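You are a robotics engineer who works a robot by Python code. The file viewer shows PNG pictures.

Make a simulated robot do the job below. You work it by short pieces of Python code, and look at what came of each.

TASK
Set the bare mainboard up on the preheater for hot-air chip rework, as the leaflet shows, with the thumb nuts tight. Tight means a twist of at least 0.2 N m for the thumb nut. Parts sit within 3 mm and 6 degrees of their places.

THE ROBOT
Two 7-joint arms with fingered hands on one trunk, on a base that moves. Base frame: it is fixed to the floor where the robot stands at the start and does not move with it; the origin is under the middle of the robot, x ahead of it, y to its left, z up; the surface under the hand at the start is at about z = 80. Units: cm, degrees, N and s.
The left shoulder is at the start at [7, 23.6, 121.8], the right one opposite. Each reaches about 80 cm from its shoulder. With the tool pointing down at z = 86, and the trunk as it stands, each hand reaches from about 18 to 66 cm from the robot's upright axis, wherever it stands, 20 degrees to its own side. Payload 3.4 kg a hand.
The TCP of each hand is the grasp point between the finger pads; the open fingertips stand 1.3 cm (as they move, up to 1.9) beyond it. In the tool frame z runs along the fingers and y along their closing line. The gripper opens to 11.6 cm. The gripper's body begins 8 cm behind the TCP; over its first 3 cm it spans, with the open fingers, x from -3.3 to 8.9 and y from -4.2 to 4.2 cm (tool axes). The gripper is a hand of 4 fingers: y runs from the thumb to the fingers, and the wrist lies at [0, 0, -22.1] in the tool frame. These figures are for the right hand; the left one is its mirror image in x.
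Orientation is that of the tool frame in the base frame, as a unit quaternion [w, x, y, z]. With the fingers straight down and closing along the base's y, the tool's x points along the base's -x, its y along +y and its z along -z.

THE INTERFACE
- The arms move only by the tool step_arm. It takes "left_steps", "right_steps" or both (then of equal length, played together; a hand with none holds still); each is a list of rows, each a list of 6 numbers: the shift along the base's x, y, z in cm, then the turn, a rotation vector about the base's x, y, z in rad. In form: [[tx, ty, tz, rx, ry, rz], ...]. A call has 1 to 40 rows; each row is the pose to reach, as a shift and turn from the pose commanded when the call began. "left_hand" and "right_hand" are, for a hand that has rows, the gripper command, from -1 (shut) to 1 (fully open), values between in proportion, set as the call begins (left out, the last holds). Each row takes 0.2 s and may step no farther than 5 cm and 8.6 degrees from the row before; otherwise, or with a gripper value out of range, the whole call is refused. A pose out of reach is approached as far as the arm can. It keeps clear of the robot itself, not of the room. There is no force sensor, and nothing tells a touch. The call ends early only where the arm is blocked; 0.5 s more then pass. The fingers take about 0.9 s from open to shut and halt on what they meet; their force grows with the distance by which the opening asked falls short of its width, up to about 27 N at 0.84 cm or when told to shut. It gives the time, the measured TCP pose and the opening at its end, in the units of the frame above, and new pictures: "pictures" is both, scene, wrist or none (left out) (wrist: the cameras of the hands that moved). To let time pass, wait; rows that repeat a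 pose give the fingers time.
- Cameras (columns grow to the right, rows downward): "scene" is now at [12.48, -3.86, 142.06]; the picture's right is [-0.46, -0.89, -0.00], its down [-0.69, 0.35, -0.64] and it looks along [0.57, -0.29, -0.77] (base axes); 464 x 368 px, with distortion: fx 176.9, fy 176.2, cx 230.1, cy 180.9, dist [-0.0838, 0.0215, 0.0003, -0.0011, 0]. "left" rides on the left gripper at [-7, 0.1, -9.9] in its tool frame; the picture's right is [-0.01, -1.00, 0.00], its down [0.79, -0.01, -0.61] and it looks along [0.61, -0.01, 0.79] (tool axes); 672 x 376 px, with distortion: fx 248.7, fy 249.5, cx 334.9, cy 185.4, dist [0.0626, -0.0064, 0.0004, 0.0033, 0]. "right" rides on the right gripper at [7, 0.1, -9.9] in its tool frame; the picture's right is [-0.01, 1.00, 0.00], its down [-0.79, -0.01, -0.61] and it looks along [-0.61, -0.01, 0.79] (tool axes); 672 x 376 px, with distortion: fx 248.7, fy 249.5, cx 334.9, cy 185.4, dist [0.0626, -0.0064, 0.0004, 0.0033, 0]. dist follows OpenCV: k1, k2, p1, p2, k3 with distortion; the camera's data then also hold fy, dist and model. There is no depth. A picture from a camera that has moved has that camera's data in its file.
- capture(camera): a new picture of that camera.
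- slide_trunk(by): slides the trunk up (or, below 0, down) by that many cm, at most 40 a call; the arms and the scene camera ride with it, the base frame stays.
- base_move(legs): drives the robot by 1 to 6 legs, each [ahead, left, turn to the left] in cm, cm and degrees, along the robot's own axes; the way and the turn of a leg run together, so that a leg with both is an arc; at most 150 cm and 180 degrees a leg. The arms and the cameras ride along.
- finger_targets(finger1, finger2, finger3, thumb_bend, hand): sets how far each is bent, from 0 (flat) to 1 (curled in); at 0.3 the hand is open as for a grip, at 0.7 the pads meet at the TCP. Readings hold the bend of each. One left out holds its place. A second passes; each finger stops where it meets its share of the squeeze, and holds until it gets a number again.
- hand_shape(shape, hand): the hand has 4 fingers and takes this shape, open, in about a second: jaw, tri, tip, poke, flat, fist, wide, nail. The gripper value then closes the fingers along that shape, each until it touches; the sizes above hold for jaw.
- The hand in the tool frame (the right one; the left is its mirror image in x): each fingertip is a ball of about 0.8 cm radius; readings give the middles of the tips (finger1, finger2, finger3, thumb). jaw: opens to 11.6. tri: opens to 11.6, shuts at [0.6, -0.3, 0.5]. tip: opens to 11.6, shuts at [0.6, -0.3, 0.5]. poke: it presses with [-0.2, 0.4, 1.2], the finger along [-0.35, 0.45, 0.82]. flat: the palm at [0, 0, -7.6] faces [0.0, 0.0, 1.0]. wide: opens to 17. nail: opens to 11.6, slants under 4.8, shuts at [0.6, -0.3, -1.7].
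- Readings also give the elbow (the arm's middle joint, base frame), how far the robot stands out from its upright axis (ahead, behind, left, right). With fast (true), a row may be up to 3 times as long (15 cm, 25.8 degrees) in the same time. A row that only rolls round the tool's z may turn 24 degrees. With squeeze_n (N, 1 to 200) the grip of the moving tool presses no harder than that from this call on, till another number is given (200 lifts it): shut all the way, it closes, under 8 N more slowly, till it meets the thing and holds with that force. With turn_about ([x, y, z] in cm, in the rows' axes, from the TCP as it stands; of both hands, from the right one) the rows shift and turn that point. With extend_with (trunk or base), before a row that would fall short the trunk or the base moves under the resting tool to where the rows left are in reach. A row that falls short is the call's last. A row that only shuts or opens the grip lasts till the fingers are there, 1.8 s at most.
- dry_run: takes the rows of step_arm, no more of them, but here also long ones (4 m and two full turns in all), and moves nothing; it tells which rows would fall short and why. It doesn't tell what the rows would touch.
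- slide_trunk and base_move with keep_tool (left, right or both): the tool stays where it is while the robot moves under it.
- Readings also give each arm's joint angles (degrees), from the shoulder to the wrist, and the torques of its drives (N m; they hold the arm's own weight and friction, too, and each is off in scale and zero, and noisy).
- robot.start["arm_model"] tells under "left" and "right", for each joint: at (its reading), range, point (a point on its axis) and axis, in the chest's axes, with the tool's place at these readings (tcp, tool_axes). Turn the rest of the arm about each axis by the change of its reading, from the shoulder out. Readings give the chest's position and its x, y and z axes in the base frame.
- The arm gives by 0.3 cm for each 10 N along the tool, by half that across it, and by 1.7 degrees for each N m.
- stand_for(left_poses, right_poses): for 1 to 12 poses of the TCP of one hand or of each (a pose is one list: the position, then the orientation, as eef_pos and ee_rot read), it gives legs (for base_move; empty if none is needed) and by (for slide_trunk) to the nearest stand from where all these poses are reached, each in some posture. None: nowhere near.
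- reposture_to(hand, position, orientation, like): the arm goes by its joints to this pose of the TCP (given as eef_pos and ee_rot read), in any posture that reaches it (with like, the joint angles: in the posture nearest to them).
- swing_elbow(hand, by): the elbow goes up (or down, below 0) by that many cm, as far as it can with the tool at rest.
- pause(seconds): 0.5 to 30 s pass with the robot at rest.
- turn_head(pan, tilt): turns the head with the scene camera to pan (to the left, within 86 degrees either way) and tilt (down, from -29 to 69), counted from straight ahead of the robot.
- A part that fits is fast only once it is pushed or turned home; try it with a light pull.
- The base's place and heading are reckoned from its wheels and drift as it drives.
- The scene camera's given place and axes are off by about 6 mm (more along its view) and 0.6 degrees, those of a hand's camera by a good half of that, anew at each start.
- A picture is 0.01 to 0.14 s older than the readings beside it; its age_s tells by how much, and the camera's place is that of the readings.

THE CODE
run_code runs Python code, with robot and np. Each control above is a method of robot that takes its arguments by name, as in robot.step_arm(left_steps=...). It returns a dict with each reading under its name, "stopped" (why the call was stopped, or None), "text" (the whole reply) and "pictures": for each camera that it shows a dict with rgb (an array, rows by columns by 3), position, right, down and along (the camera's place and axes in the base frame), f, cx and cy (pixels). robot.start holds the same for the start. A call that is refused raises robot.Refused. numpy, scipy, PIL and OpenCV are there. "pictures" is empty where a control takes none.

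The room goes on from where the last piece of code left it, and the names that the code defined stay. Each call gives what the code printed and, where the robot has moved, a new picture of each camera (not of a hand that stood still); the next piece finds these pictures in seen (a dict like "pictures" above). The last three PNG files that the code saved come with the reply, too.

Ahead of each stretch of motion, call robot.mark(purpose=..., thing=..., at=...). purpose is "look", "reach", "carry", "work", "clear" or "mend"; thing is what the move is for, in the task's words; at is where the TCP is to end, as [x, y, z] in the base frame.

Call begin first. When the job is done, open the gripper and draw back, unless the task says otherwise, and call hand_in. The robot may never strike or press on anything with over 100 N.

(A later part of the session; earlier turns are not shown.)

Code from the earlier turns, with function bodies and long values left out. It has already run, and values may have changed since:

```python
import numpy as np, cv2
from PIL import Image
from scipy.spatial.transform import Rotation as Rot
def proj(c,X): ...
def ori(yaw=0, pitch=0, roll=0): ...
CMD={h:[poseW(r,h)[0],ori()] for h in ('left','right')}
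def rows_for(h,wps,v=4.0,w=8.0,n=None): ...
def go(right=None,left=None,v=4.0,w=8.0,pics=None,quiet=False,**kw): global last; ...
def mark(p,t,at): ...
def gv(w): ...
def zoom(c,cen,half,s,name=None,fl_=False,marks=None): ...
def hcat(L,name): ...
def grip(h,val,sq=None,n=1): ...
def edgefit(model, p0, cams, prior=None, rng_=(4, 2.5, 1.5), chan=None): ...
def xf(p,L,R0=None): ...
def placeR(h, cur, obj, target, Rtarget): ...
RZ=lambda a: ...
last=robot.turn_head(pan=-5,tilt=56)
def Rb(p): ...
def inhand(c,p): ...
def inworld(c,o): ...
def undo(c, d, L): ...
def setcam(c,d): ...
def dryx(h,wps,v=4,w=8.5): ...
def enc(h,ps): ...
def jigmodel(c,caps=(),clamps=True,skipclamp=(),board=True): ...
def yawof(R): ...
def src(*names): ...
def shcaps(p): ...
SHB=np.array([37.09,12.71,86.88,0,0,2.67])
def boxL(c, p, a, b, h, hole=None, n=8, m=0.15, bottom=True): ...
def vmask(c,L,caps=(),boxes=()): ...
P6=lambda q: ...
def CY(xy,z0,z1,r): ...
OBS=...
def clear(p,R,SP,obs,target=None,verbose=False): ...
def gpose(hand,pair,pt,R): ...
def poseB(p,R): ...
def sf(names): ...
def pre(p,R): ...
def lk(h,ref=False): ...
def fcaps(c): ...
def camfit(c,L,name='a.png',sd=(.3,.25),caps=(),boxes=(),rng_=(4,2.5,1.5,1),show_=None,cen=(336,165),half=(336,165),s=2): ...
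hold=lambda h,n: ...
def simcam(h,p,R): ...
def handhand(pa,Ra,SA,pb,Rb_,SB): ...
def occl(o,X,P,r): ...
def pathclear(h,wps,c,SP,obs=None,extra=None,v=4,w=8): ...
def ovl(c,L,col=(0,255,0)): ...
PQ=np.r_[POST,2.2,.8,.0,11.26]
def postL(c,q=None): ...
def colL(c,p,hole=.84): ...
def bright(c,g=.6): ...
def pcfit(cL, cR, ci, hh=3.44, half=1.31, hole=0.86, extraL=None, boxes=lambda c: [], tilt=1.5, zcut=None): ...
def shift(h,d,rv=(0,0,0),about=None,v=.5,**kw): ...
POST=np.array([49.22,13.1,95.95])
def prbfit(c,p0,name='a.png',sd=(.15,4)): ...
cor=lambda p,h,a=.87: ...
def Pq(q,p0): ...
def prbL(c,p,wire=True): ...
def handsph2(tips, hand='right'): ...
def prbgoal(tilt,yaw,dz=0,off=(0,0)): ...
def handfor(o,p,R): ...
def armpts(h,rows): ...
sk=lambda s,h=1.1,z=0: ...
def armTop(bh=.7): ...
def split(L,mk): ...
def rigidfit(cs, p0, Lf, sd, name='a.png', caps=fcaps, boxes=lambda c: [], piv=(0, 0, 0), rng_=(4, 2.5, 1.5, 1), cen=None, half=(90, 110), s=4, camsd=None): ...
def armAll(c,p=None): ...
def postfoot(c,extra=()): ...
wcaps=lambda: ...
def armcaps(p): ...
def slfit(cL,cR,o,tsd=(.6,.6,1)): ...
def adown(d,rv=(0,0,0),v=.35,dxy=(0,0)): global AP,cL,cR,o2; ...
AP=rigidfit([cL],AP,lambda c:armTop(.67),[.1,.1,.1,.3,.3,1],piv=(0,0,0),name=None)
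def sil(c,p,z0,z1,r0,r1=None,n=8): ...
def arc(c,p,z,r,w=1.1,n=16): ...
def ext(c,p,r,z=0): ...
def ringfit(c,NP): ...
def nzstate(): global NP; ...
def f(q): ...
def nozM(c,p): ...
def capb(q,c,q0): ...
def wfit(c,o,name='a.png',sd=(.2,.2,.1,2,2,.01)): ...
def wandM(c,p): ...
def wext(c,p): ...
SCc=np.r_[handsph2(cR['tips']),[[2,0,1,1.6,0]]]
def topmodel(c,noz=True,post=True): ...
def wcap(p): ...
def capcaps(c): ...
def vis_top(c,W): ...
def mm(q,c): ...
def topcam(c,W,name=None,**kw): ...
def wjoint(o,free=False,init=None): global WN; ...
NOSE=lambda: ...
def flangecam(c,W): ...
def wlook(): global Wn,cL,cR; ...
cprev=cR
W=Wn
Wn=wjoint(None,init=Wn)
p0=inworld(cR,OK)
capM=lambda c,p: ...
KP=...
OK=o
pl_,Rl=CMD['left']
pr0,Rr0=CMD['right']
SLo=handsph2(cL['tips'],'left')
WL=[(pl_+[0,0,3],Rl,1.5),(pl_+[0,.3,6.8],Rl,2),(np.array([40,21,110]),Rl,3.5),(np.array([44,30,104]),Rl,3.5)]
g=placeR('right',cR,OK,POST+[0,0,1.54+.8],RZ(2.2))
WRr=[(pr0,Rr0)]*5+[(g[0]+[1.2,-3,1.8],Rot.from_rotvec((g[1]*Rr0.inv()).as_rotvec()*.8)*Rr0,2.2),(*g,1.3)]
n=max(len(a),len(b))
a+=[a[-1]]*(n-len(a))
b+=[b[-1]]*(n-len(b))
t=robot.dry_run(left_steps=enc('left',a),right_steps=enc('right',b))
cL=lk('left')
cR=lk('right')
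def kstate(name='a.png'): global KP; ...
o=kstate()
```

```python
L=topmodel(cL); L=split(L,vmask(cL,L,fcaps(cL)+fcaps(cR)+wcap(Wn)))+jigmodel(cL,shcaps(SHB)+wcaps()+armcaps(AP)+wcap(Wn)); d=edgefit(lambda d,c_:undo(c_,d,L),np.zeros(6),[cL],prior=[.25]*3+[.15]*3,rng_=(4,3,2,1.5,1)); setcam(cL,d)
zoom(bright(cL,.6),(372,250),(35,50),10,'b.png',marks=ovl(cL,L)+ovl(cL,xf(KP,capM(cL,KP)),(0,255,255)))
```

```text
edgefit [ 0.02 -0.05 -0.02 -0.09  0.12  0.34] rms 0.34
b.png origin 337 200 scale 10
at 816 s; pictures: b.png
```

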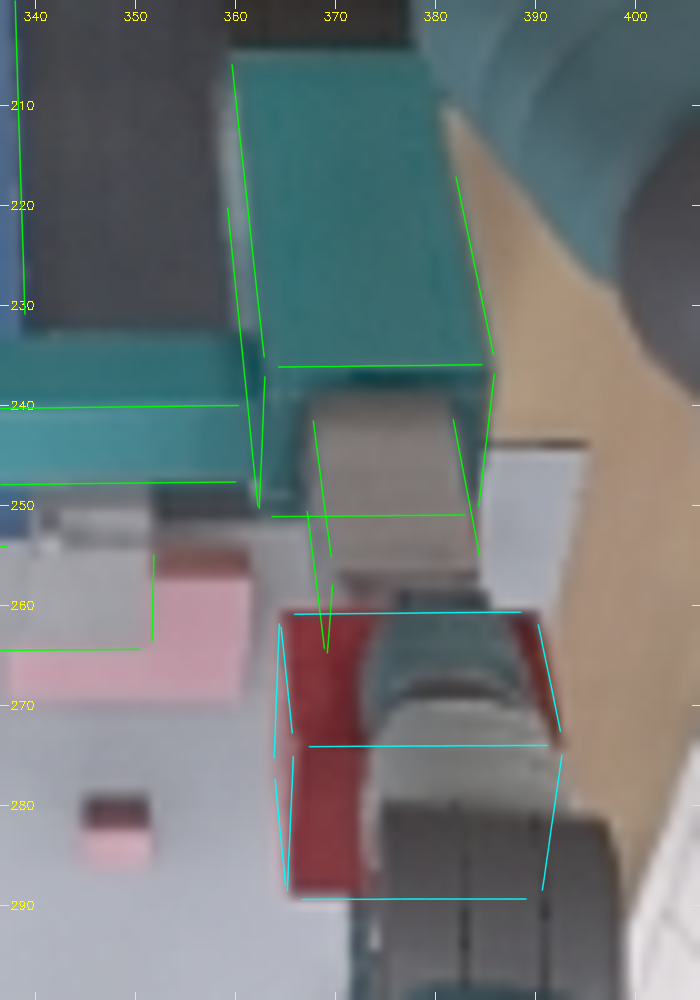

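```python
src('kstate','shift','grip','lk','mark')
print(CMD['right'])
cR=lk('right'); o=kstate()
print(last['text'][:1500])
```

```text
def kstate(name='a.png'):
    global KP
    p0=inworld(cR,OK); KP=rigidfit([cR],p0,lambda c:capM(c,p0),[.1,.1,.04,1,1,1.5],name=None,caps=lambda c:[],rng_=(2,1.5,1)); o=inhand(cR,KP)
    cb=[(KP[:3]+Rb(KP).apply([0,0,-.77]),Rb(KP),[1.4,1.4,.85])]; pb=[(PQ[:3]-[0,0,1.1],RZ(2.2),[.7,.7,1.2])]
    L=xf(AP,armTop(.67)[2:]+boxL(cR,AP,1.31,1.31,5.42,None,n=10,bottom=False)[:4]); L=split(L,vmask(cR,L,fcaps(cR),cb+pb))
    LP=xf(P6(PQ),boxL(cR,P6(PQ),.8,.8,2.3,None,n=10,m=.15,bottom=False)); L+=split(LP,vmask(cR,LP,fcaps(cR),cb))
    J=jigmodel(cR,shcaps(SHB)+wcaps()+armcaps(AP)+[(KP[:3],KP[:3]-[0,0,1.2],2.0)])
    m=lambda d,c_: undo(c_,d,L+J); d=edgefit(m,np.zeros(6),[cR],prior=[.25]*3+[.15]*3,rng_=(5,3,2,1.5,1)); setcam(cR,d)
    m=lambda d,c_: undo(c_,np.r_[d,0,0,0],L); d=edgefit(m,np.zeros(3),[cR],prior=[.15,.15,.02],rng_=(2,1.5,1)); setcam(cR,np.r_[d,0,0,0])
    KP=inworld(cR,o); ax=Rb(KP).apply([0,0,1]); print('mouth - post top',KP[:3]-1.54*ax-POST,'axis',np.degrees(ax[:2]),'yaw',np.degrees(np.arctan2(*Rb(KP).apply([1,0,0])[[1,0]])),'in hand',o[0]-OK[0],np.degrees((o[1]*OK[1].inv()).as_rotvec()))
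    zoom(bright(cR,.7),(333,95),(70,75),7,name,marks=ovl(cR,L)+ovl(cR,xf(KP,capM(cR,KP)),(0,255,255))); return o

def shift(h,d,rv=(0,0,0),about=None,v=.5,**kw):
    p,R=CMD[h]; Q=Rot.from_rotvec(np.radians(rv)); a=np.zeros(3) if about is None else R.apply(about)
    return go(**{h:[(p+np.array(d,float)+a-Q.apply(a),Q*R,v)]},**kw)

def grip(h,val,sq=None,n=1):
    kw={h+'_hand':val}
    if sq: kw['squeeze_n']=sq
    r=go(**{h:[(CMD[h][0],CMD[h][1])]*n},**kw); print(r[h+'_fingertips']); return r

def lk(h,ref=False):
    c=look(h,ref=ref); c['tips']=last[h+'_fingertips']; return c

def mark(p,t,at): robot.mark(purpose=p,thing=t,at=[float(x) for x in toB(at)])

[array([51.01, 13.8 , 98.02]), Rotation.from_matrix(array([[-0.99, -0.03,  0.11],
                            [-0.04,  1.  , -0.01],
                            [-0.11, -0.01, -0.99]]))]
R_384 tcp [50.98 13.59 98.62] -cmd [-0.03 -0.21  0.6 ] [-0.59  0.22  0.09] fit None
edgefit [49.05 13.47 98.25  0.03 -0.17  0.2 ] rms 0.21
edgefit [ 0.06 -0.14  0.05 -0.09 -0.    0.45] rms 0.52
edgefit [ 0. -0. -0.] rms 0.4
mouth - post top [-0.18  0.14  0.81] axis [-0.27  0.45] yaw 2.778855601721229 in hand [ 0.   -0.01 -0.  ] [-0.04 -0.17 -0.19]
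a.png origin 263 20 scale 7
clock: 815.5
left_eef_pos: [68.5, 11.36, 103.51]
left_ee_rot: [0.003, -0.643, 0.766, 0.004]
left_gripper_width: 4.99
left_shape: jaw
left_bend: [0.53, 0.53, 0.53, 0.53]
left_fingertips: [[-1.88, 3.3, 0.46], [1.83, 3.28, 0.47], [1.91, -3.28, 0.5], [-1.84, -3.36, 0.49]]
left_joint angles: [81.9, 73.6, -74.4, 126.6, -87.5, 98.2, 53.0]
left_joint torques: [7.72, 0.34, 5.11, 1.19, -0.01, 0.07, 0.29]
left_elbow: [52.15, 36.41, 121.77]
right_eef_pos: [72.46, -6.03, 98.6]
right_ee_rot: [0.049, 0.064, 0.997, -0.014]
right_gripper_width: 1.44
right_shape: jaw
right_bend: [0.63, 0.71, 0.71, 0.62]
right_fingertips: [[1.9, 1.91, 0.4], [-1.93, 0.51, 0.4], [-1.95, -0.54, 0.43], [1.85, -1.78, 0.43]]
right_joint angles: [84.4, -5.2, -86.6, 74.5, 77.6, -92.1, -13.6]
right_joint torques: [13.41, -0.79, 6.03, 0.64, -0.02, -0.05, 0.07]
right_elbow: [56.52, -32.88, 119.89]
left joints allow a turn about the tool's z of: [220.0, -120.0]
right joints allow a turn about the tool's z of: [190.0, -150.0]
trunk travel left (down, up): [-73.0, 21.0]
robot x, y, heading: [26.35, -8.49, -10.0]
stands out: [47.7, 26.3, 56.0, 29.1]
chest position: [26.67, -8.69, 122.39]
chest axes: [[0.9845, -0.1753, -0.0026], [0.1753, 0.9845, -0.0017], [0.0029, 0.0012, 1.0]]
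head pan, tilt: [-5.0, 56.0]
at 816 s; pictures: a.png
```

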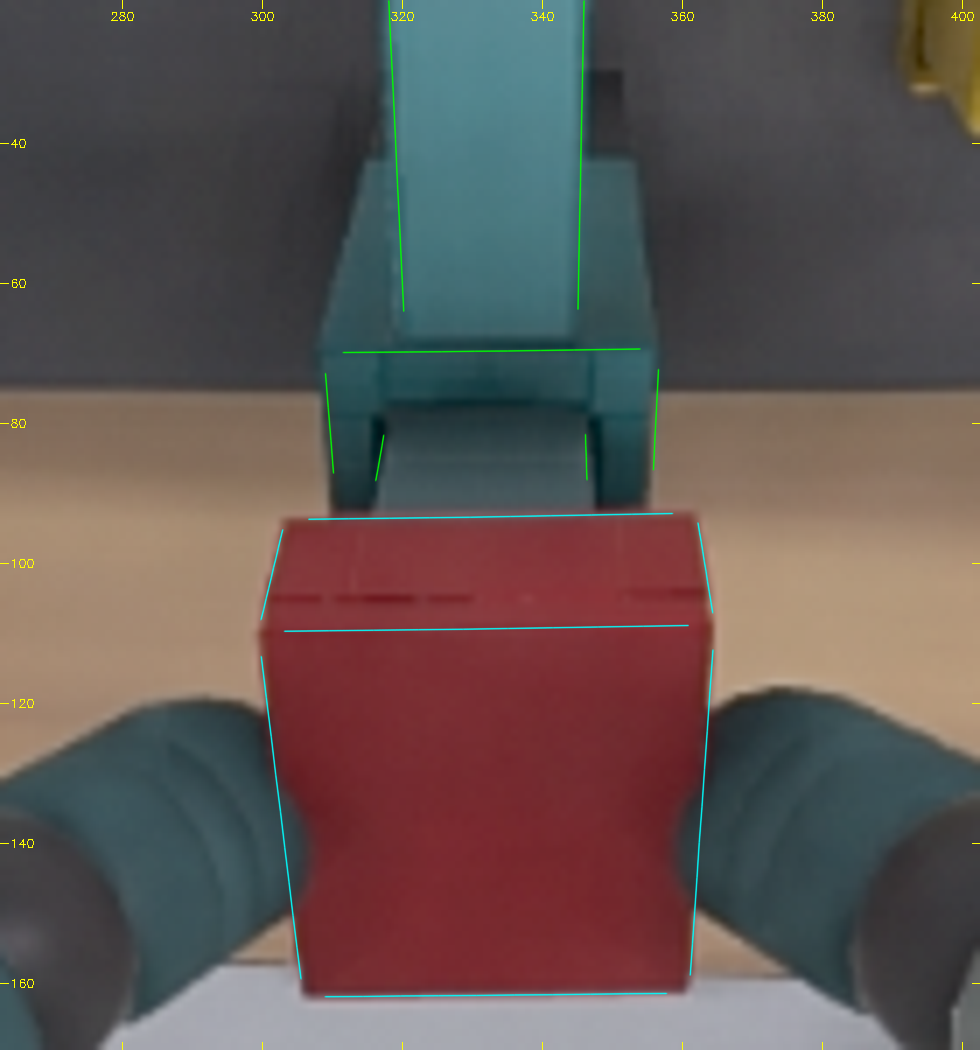

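```python
r=shift('right',[.18,-.12,-.58],v=.4)
print(r['right_joint torques'])
cR=lk('right'); o=kstate()
```

```text
right pos [50.75 13.38 98.09] err [-0.44 -0.31  0.65] rot err [-0.18  0.24 -0.38] w 1.44 bend [0.63, 0.71, 0.71, 0.62] J [83.8, -5.0, -86.8, 74.2, 77.1, -91.2, -13.9]
[13.2, -0.82, 5.76, 1.05, -0.11, 0.03, 0.04]
R_385 tcp [51.26 13.39 98.23] -cmd [ 0.07 -0.3   0.79] [-0.24  0.28  0.11] fit None
edgefit [49.33 13.26 97.86  0.03 -0.11  0.18] rms 0.19
edgefit [ 0.01  0.05 -0.09 -0.04 -0.01  0.39] rms 0.5
edgefit [-0.  0. -0.] rms 0.42
mouth - post top [0.05 0.13 0.28] axis [-0.16  0.06] yaw 2.7201837418079866 in hand [-0.   -0.01 -0.  ] [-0.04 -0.12 -0.17]
a.png origin 263 20 scale 7
at 816 s; pictures: scene, right, a.png
```

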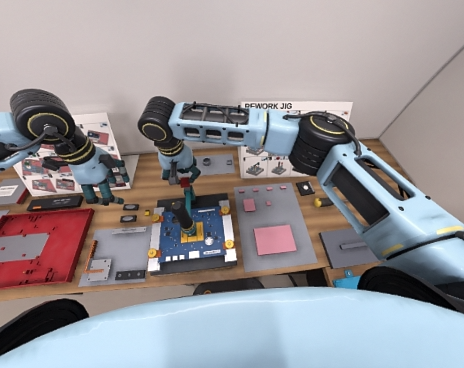

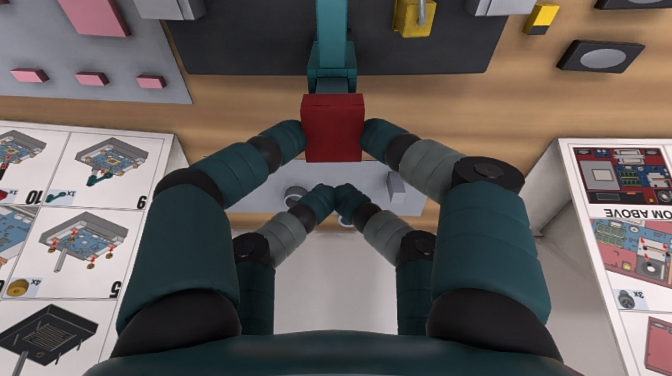

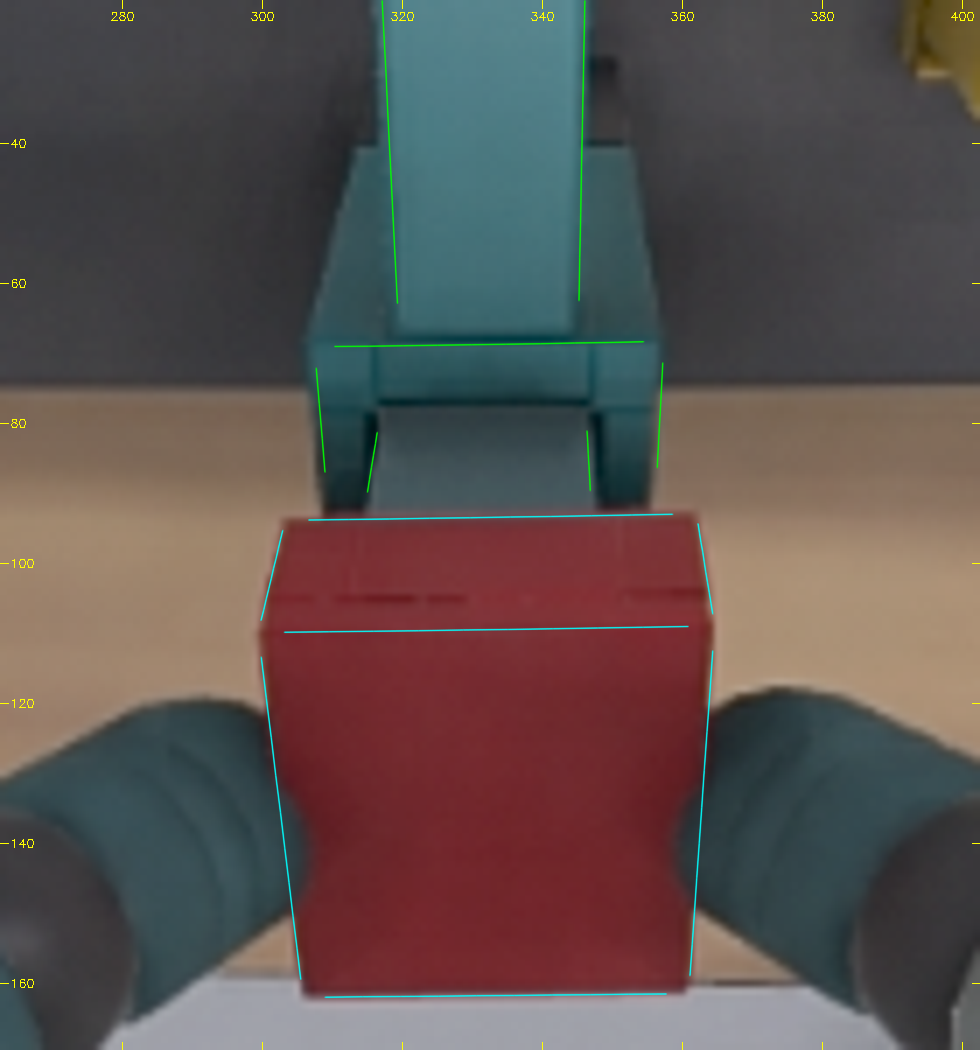

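```python
r=shift('right',[-.02,-.12,-.7],v=.3)
print(r['right_joint torques'])
cR=lk('right'); o=kstate()
```

```text
right pos [50.9  13.21 97.35] err [-0.27 -0.36  0.61] rot err [-0.08  0.36 -0.38] w 1.2 bend [0.65, 0.72, 0.72, 0.63] J [83.0, -4.6, -88.2, 74.4, 76.8, -89.7, -13.8]
[13.5, -0.11, 5.36, 0.85, -0.24, -0.4, 0.01]
R_386 tcp [51.16 13.36 97.29] -cmd [-0.01 -0.2   0.55] [-0.08  0.23 -0.02] fit None
edgefit [49.16 13.22 96.94  0.65 -0.76 -0.51] rms 0.37
edgefit [ 0.1  -0.04  0.06 -0.11  0.    0.48] rms 0.56
edgefit [ 0.  0. -0.] rms 0.35
mouth - post top [-0.01  0.02 -0.48] axis [-0.84 -0.65] yaw 1.998129938553247 in hand [ 0.06 -0.03 -0.03] [-0.57 -0.78  0.58]
a.png origin 263 20 scale 7
at 818 s; pictures: scene, right, a.png
```

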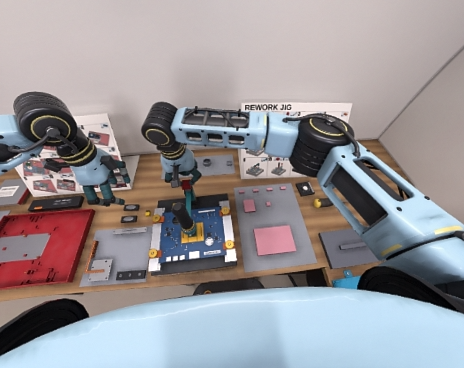

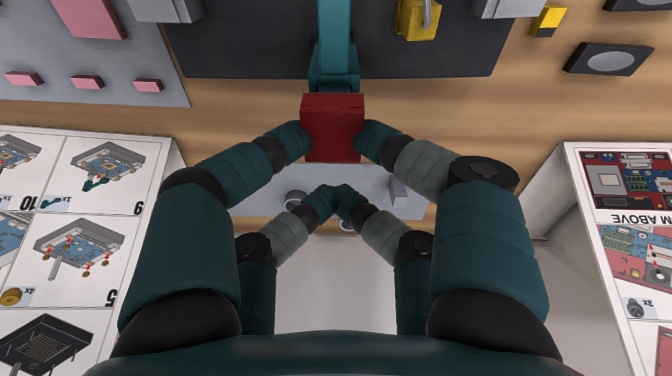

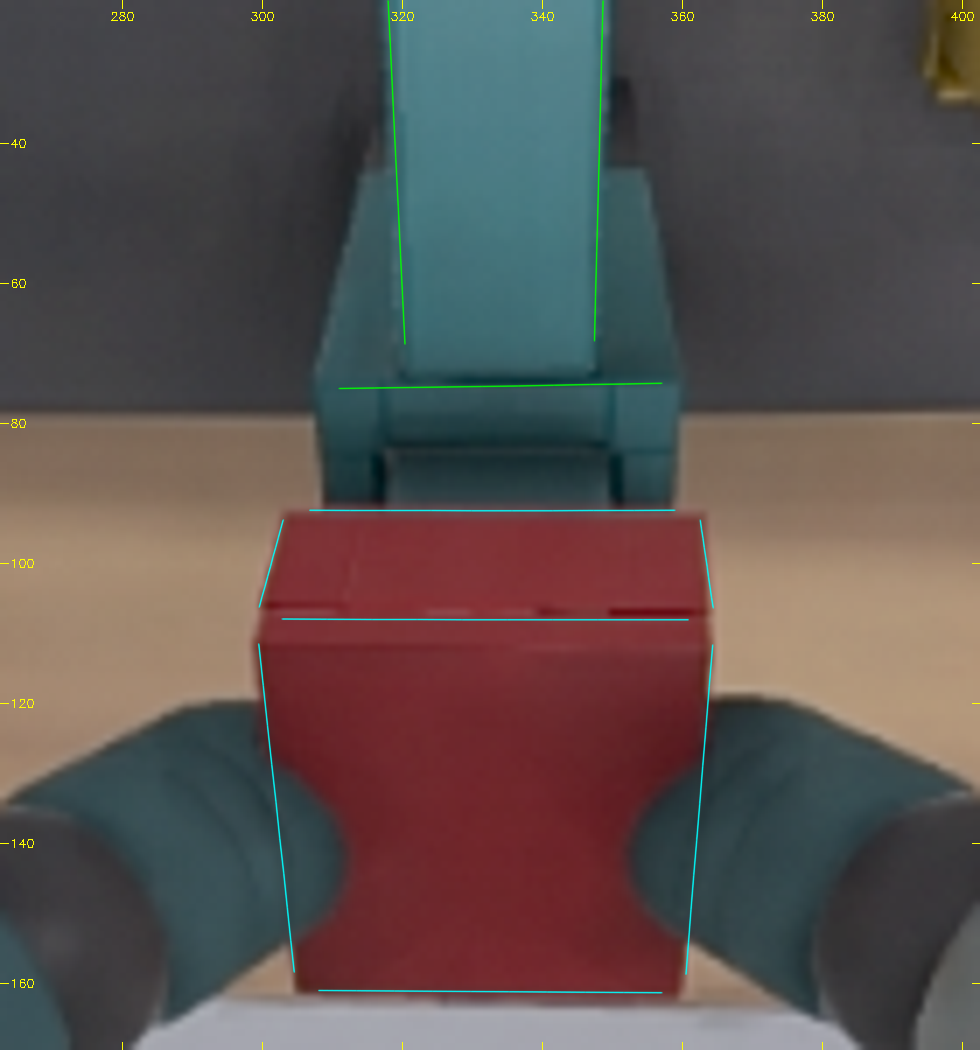

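```python
print(r['right_fingertips'])
cL=lk('left')
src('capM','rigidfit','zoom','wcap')
```

```text
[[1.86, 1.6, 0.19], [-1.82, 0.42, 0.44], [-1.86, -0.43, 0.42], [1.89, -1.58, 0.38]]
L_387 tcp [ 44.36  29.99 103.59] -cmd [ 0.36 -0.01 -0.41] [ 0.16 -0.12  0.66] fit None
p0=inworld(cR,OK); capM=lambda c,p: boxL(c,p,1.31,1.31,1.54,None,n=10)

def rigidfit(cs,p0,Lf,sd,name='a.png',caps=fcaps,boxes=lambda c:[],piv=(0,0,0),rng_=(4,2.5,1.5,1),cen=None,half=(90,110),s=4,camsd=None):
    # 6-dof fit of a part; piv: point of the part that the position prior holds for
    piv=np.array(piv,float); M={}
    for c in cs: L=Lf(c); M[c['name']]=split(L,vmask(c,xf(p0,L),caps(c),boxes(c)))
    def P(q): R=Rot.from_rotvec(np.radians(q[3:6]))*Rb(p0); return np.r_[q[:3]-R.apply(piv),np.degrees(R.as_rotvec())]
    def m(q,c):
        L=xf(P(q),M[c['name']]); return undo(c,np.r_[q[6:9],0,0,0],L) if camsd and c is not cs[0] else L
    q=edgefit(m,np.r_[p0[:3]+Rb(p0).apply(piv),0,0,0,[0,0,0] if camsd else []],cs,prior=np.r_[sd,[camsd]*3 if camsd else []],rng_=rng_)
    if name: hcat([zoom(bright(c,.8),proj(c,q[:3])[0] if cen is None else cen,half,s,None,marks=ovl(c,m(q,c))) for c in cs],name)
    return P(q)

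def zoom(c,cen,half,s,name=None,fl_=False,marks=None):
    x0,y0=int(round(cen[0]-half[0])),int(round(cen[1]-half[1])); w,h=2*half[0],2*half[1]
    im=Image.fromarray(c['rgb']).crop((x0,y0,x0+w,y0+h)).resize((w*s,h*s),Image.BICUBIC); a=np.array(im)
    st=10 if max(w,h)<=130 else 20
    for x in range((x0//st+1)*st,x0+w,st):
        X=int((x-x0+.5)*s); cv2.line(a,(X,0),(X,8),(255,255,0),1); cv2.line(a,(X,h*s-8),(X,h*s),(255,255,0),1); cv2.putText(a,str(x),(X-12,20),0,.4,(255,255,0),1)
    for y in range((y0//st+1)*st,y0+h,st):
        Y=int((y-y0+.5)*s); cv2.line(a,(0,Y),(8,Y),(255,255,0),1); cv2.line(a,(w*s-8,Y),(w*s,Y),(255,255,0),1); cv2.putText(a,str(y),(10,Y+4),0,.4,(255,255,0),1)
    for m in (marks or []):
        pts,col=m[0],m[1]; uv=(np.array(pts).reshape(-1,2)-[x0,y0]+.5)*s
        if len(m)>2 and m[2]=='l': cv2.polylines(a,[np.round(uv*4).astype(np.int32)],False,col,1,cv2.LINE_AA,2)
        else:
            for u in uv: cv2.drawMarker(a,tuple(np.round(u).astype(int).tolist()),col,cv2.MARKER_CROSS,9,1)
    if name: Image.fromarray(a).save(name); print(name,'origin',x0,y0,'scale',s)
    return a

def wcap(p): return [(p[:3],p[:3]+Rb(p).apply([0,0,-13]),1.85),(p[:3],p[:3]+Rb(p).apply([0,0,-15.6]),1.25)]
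at 818 s; pictures: none, as the robot has not moved
```

```python
KS=np.r_[POST[:2],96.35,0,0,2.2]
uv=proj(cL,KS[:3]-[0,0,2])[0]; print(uv)
a=zoom(bright(cL,.7),uv,(45,55),8,None)
b=zoom(bright(cL,.7),uv,(45,55),8,None,marks=ovl(cL,xf(KS,capM(cL,KS)),(0,255,255))+ovl(cL,xf(AP,boxL(cL,AP,1.31,1.31,5.42,None,n=10))))
hcat([a,b],'a.png')
Image.fromarray(cL['rgb']).resize((1344,752),Image.BICUBIC).save('b.png')
```

```text
[376.09 251.26]
at 818 s; pictures: a.png, b.png
```

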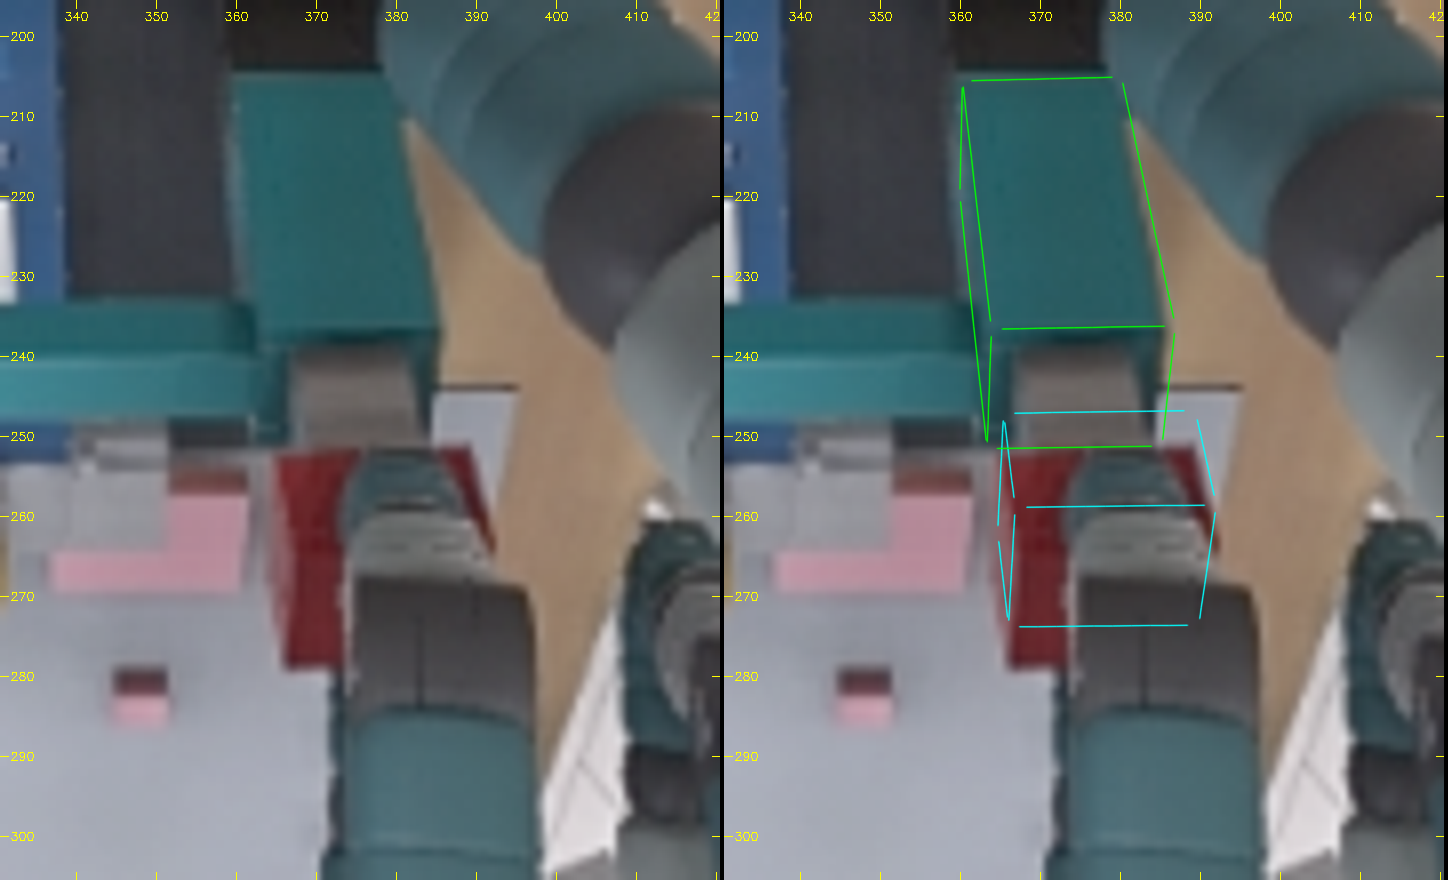

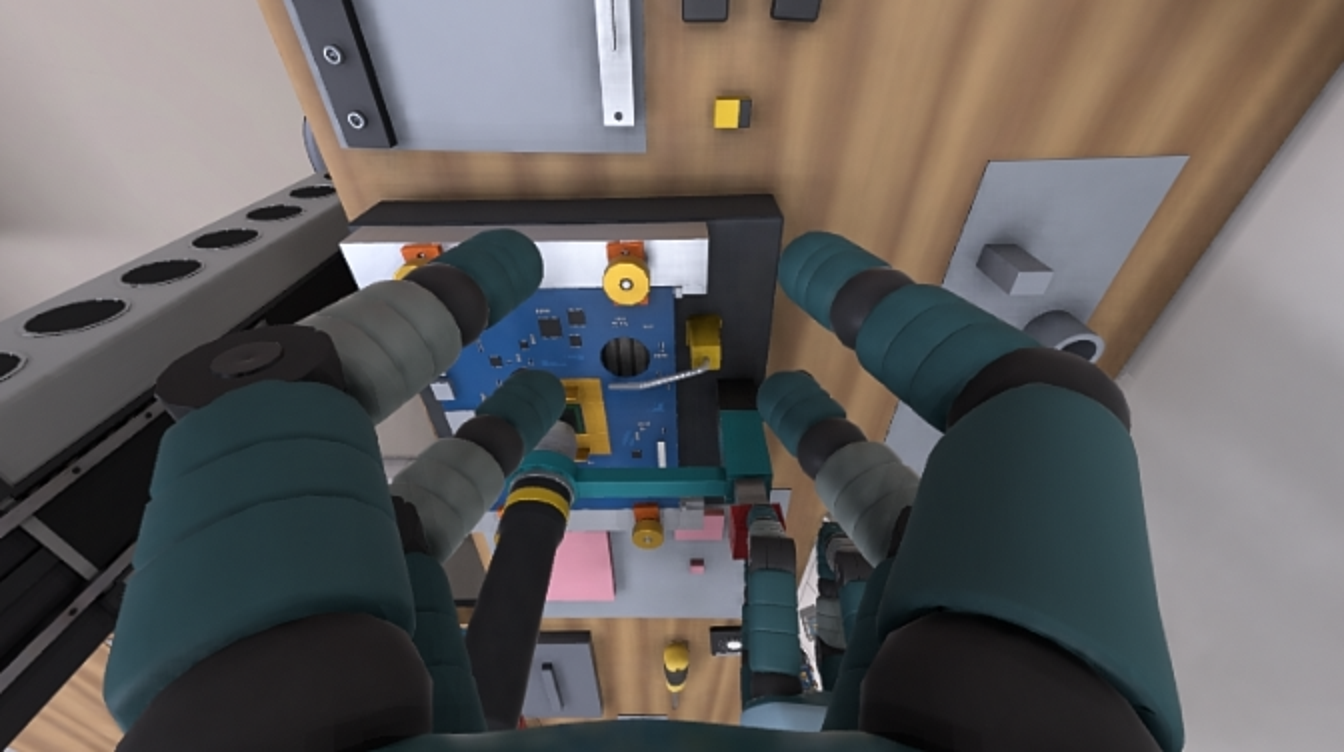

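```python
p0=KP.copy()
KP=rigidfit([cR],p0,lambda c:capM(c,p0),[.15,.1,.1,4,2,1.5],name=None,caps=lambda c:[],rng_=(3,2,1.5,1))
ax=Rb(KP).apply([0,0,1]); print(KP,'mouth',KP[:3]-1.54*ax-POST,np.degrees(ax[:2]))
a=zoom(bright(cR,.7),(333,120),(50,55),8,None,marks=ovl(cR,xf(KP,capM(cR,KP)),(0,255,255)))
b=zoom(bright(cL,.7),uv,(45,55),8,None,marks=ovl(cL,xf(KP,capM(cL,KP)),(0,255,255))+ovl(cL,xf(AP,boxL(cL,AP,1.31,1.31,5.42,None,n=10))))
hcat([a,b],'a.png')
```

```text
edgefit [49.22 13.2  97.09  1.32 -1.42  0.05] rms 0.34
[49.22 13.2  97.09  1.93 -2.29  2.06] mouth [-0.02  0.04 -0.4 ] [-2.26 -1.97]
at 818 s; pictures: a.png
```

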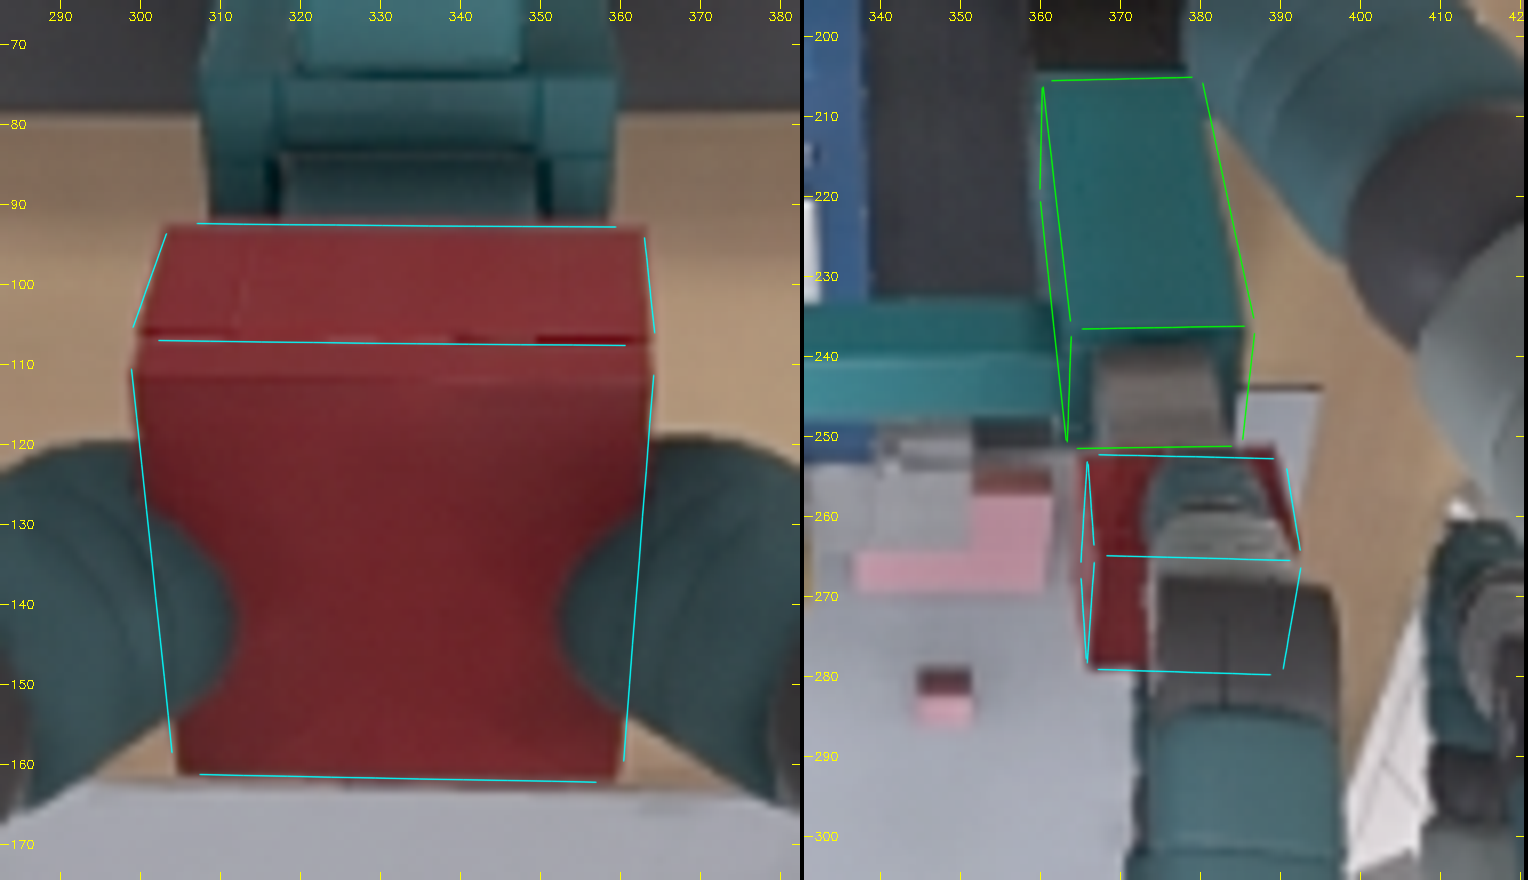

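```python
p0=np.r_[49.3,13.2,97.05,1.0,3.0,2.0]
KP=rigidfit([cR],p0,lambda c:capM(c,p0),[.15,.1,.1,4,4,1.5],name=None,caps=lambda c:[],rng_=(2,1.5,1))
ax=Rb(KP).apply([0,0,1]); print(KP,'mouth',KP[:3]-1.54*ax-POST,np.degrees(ax[:2]))
a=zoom(bright(cR,.7),(333,120),(50,55),8,None,marks=ovl(cR,xf(KP,capM(cR,KP)),(0,255,255)))
b=zoom(bright(cL,.7),uv,(45,55),8,None,marks=ovl(cL,xf(KP,capM(cL,KP)),(0,255,255))+ovl(cL,xf(AP,boxL(cL,AP,1.31,1.31,5.42,None,n=10))))
hcat([a,b],'a.png')
```

```text
edgefit [49.32 13.2  97.11  0.81  0.66 -0.01] rms 0.29
[49.32 13.2  97.11  1.82  3.64  2.01] mouth [-0.08  0.04 -0.38] [ 3.67 -1.75]
at 818 s; pictures: a.png
```

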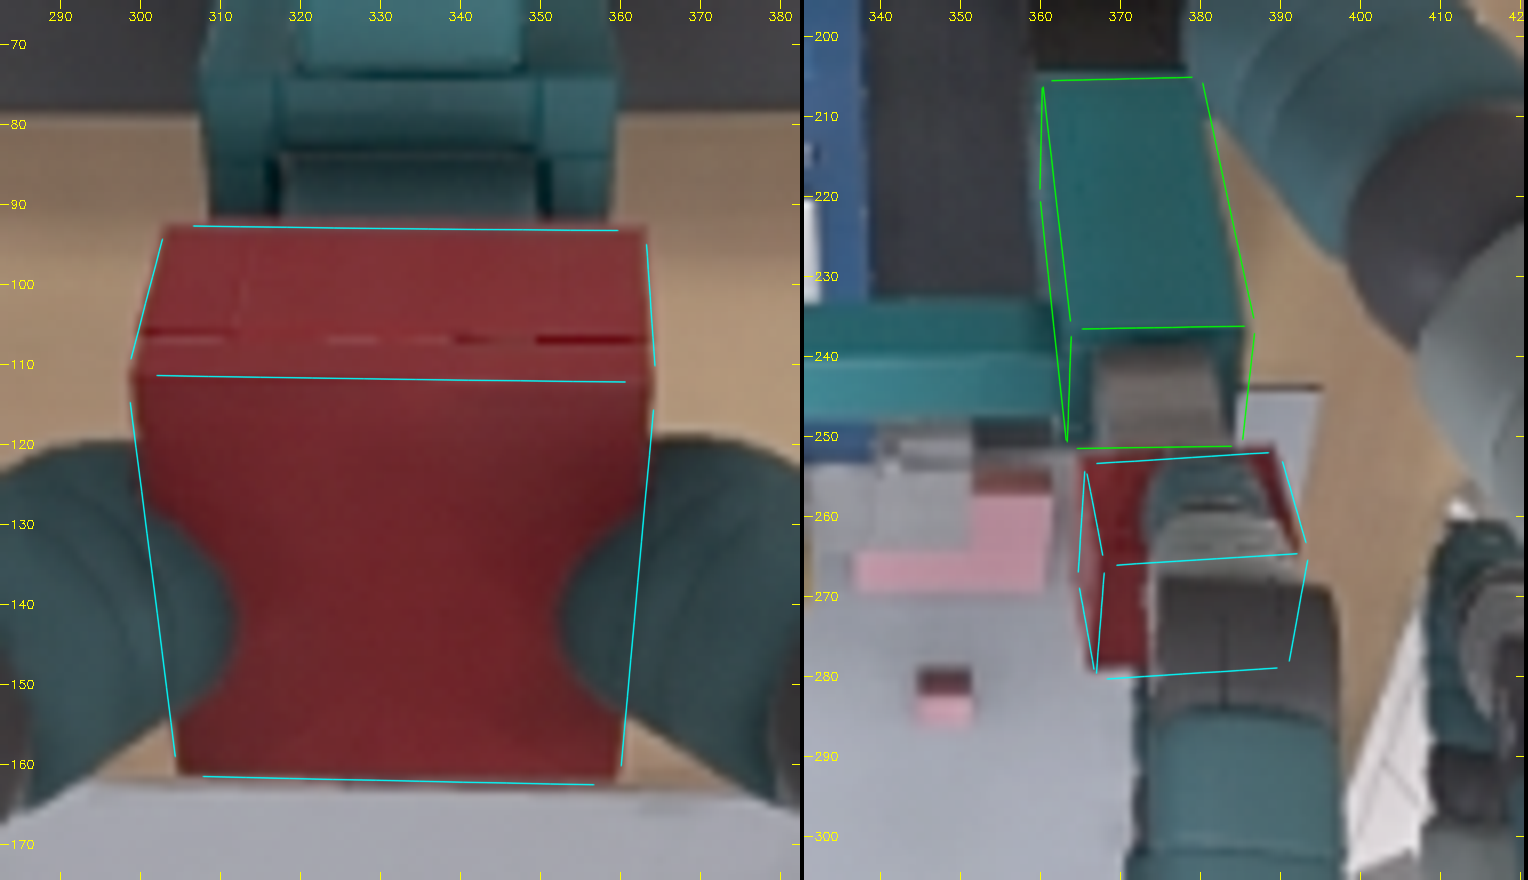

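```python
r=shift('right',[-.06,0,-.7],v=.3)
print(r['right_joint torques'],r['right_fingertips'])
cR=lk('right'); cL=lk('left')
a=zoom(bright(cR,.7),(333,110),(50,65),7,None)
b=zoom(bright(cL,.7),uv,(45,55),8,None,marks=ovl(cL,xf(KS,capM(cL,KS)),(0,255,255))+ovl(cL,xf(AP,boxL(cL,AP,1.31,1.31,5.42,None,n=10))))
hcat([a,b],'a.png')
```

```text
right pos [50.83 13.14 96.63] err [-0.28 -0.42  0.59] rot err [-0.08  0.36 -0.38] w 1.2 bend [0.65, 0.72, 0.72, 0.63] J [82.3, -4.6, -88.6, 74.3, 76.2, -89.1, -13.7]
[12.57, 0.11, 4.7, 0.81, -0.24, -0.54, -0.01] [[1.86, 1.61, 0.33], [-1.82, 0.42, 0.44], [-1.86, -0.43, 0.42], [1.89, -1.58, 0.38]]
R_388 tcp [51.15 13.34 96.62] -cmd [ 0.04 -0.23  0.58] [-0.14  0.28 -0.  ] fit None
L_389 tcp [ 44.35  30.   103.59] -cmd [ 0.35 -0.   -0.41] [ 0.15 -0.12  0.67] fit None
at 819 s; pictures: scene, right, a.png
```

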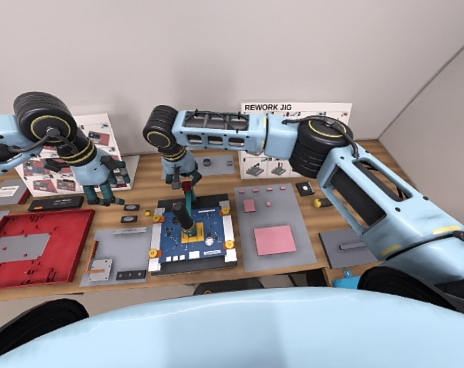

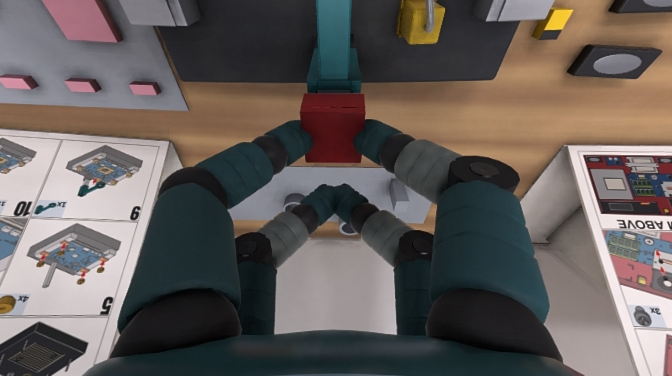

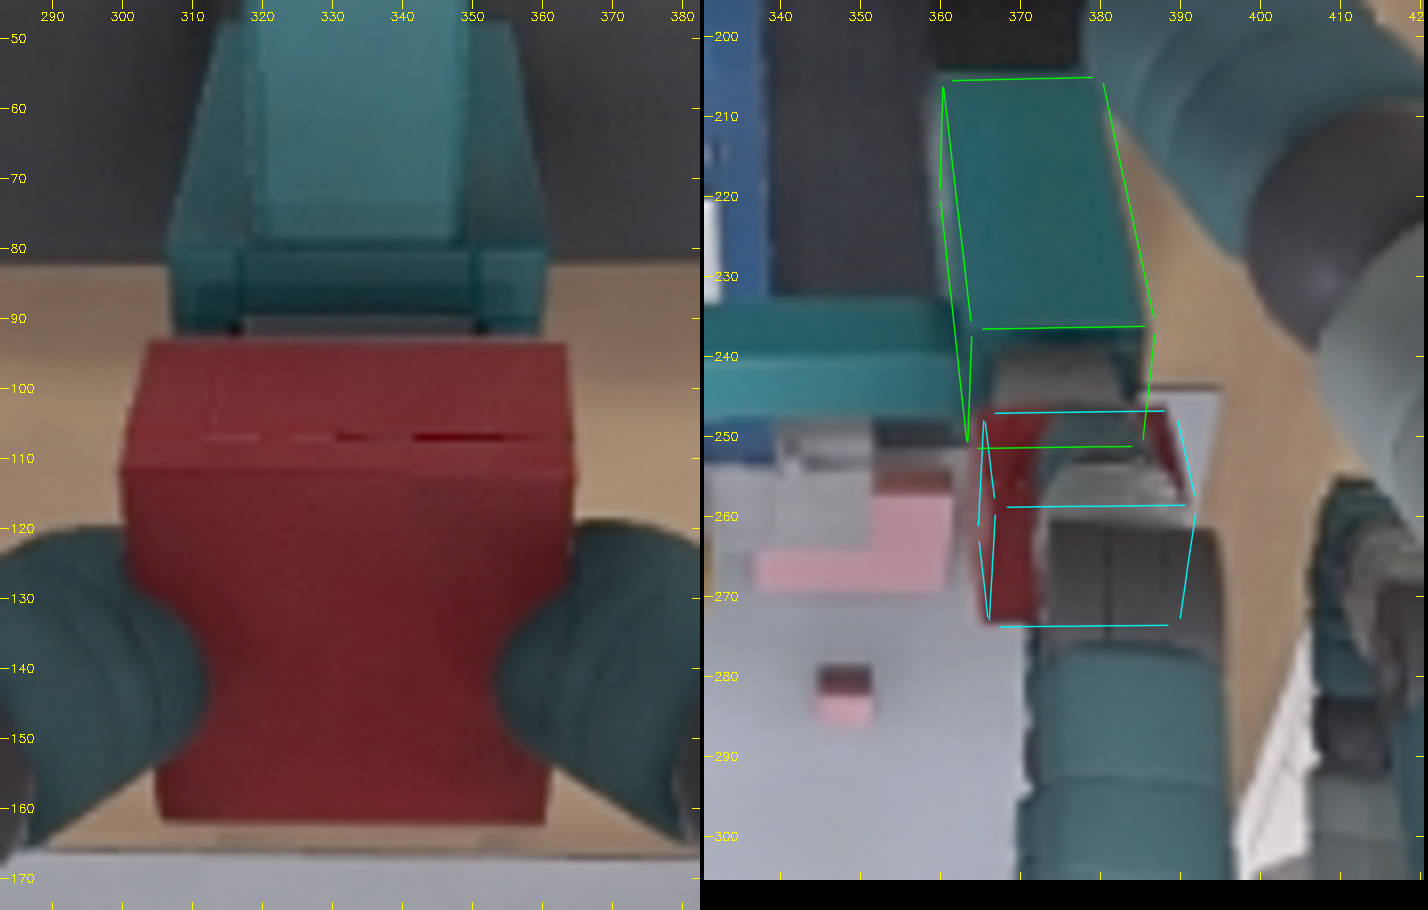

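```python
mark('work','red cap',CMD['right'][0]+[0,0,-.3])
r=shift('right',[0,0,-.3],v=.3)
print(r['right_joint torques'],r['right_fingertips'])
cR=lk('right'); cL=lk('left')
a=zoom(bright(cR,.7),(333,110),(50,65),7,None)
b=zoom(bright(cL,.7),uv,(45,55),8,None,marks=ovl(cL,xf(KS,capM(cL,KS)),(0,255,255))+ovl(cL,xf(AP,boxL(cL,AP,1.31,1.31,5.42,None,n=10))))
hcat([a,b],'a.png')
```

```text
right pos [50.79 13.2  96.53] err [-0.32 -0.36  0.79] rot err [-0.18  0.35 -0.5 ] w 1.2 bend [0.65, 0.72, 0.72, 0.63] J [82.2, -4.7, -88.7, 74.0, 76.1, -89.0, -13.8]
[11.3, -1.13, 4.04, 0.5, -0.06, -0.27, -0.02] [[1.86, 1.61, 0.33], [-1.82, 0.42, 0.44], [-1.86, -0.43, 0.42], [1.89, -1.58, 0.38]]
R_390 tcp [51.19 13.29 96.56] -cmd [ 0.08 -0.27  0.82] [-0.22  0.25 -0.02] fit None
L_391 tcp [ 44.32  29.96 103.61] -cmd [ 0.32 -0.04 -0.39] [ 0.17 -0.15  0.66] fit None
at 819 s; pictures: scene, a.png
```

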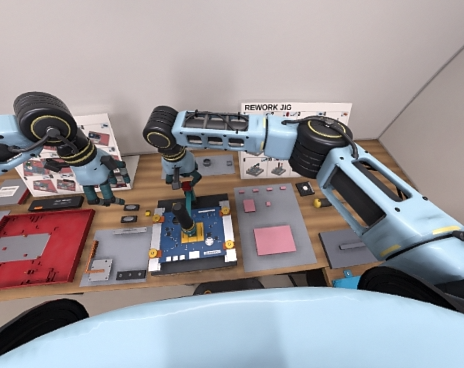

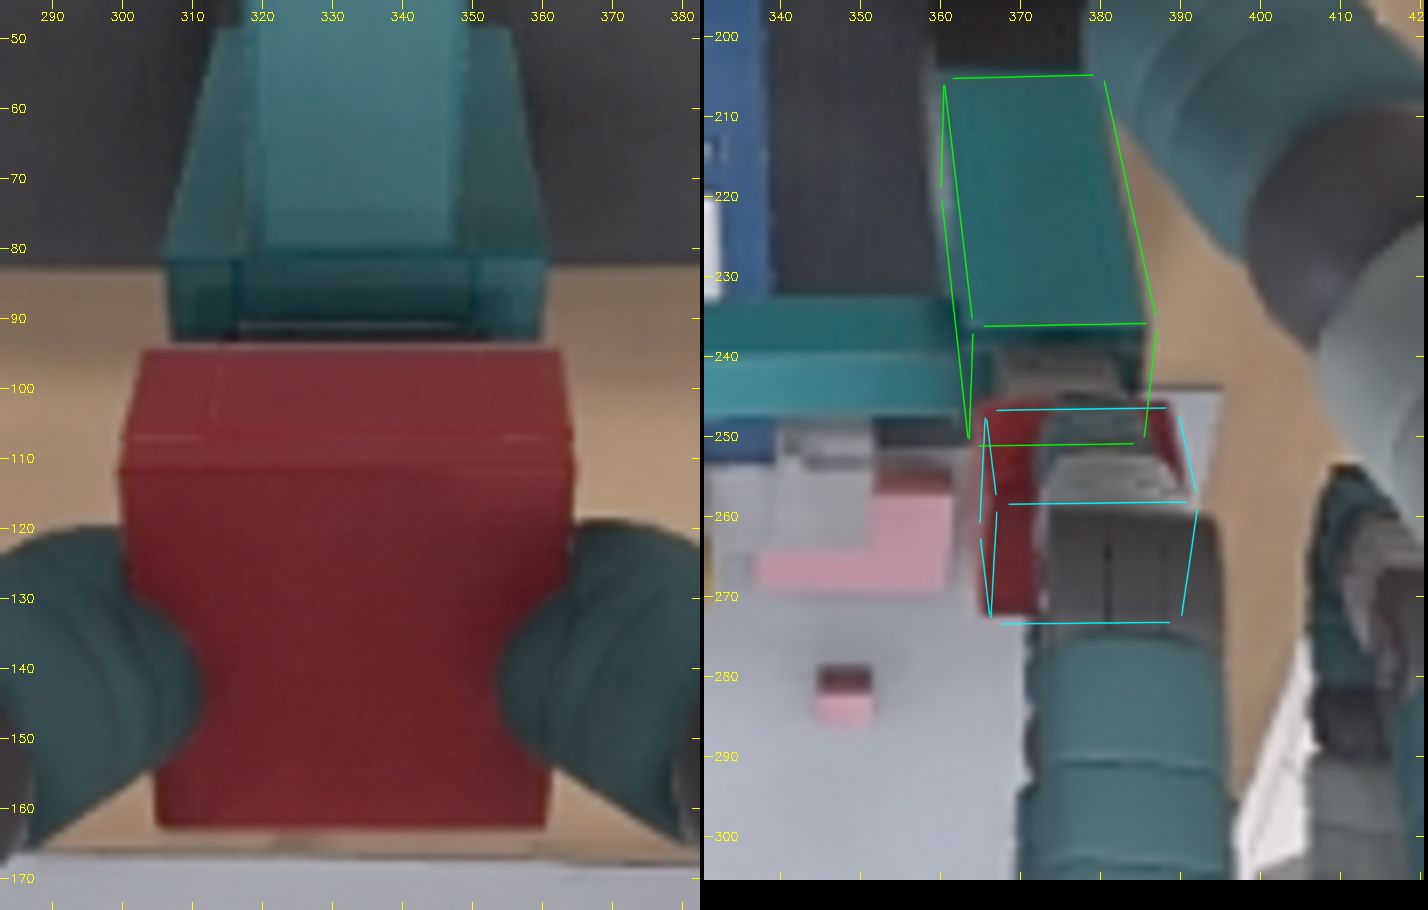

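```python
tipsO=[[1.9,6.6,.5],[-1.9,6.6,.5],[-1.9,-6.6,.5],[1.9,-6.6,.5]]
SPR=handsph2(tipsO,'right'); SPL=handsph2(tipsO,'left')
p,R=CMD['right']
wR1=[(p+[1.0,0,6],R,2.0)]
wR2=wR1+[(np.array([50,6,109.]),R,3.5),(np.array([42,-18,110.]),ori(0),4)]
pathclear('right',wR2,cR,SPR); dryx('right',wR2)
wL=[(np.array([40,38,108.]),ori(60),3)]
pathclear('left',wL,cL,SPL); dryx('left',wL)
```

```text
right 15 [(2.74, 'wand', 4), (3.18, 'wand', 4), (4.04, 'wand', 4), (5.16, 'wand', 4), (6.16, 'wand', 4), (7.67, 'wand', 4), (9, None), (8.81, 'wand', 11), (8.49, 'wand', 11), (9, None), (9, None), (9, None), (9, None), (9, None), (9, None)]
15 every row is in reach
left 4 [(9, None), (9, None), (9, None), (9, None)]
4 every row is in reach
at 819 s; pictures: scene
```

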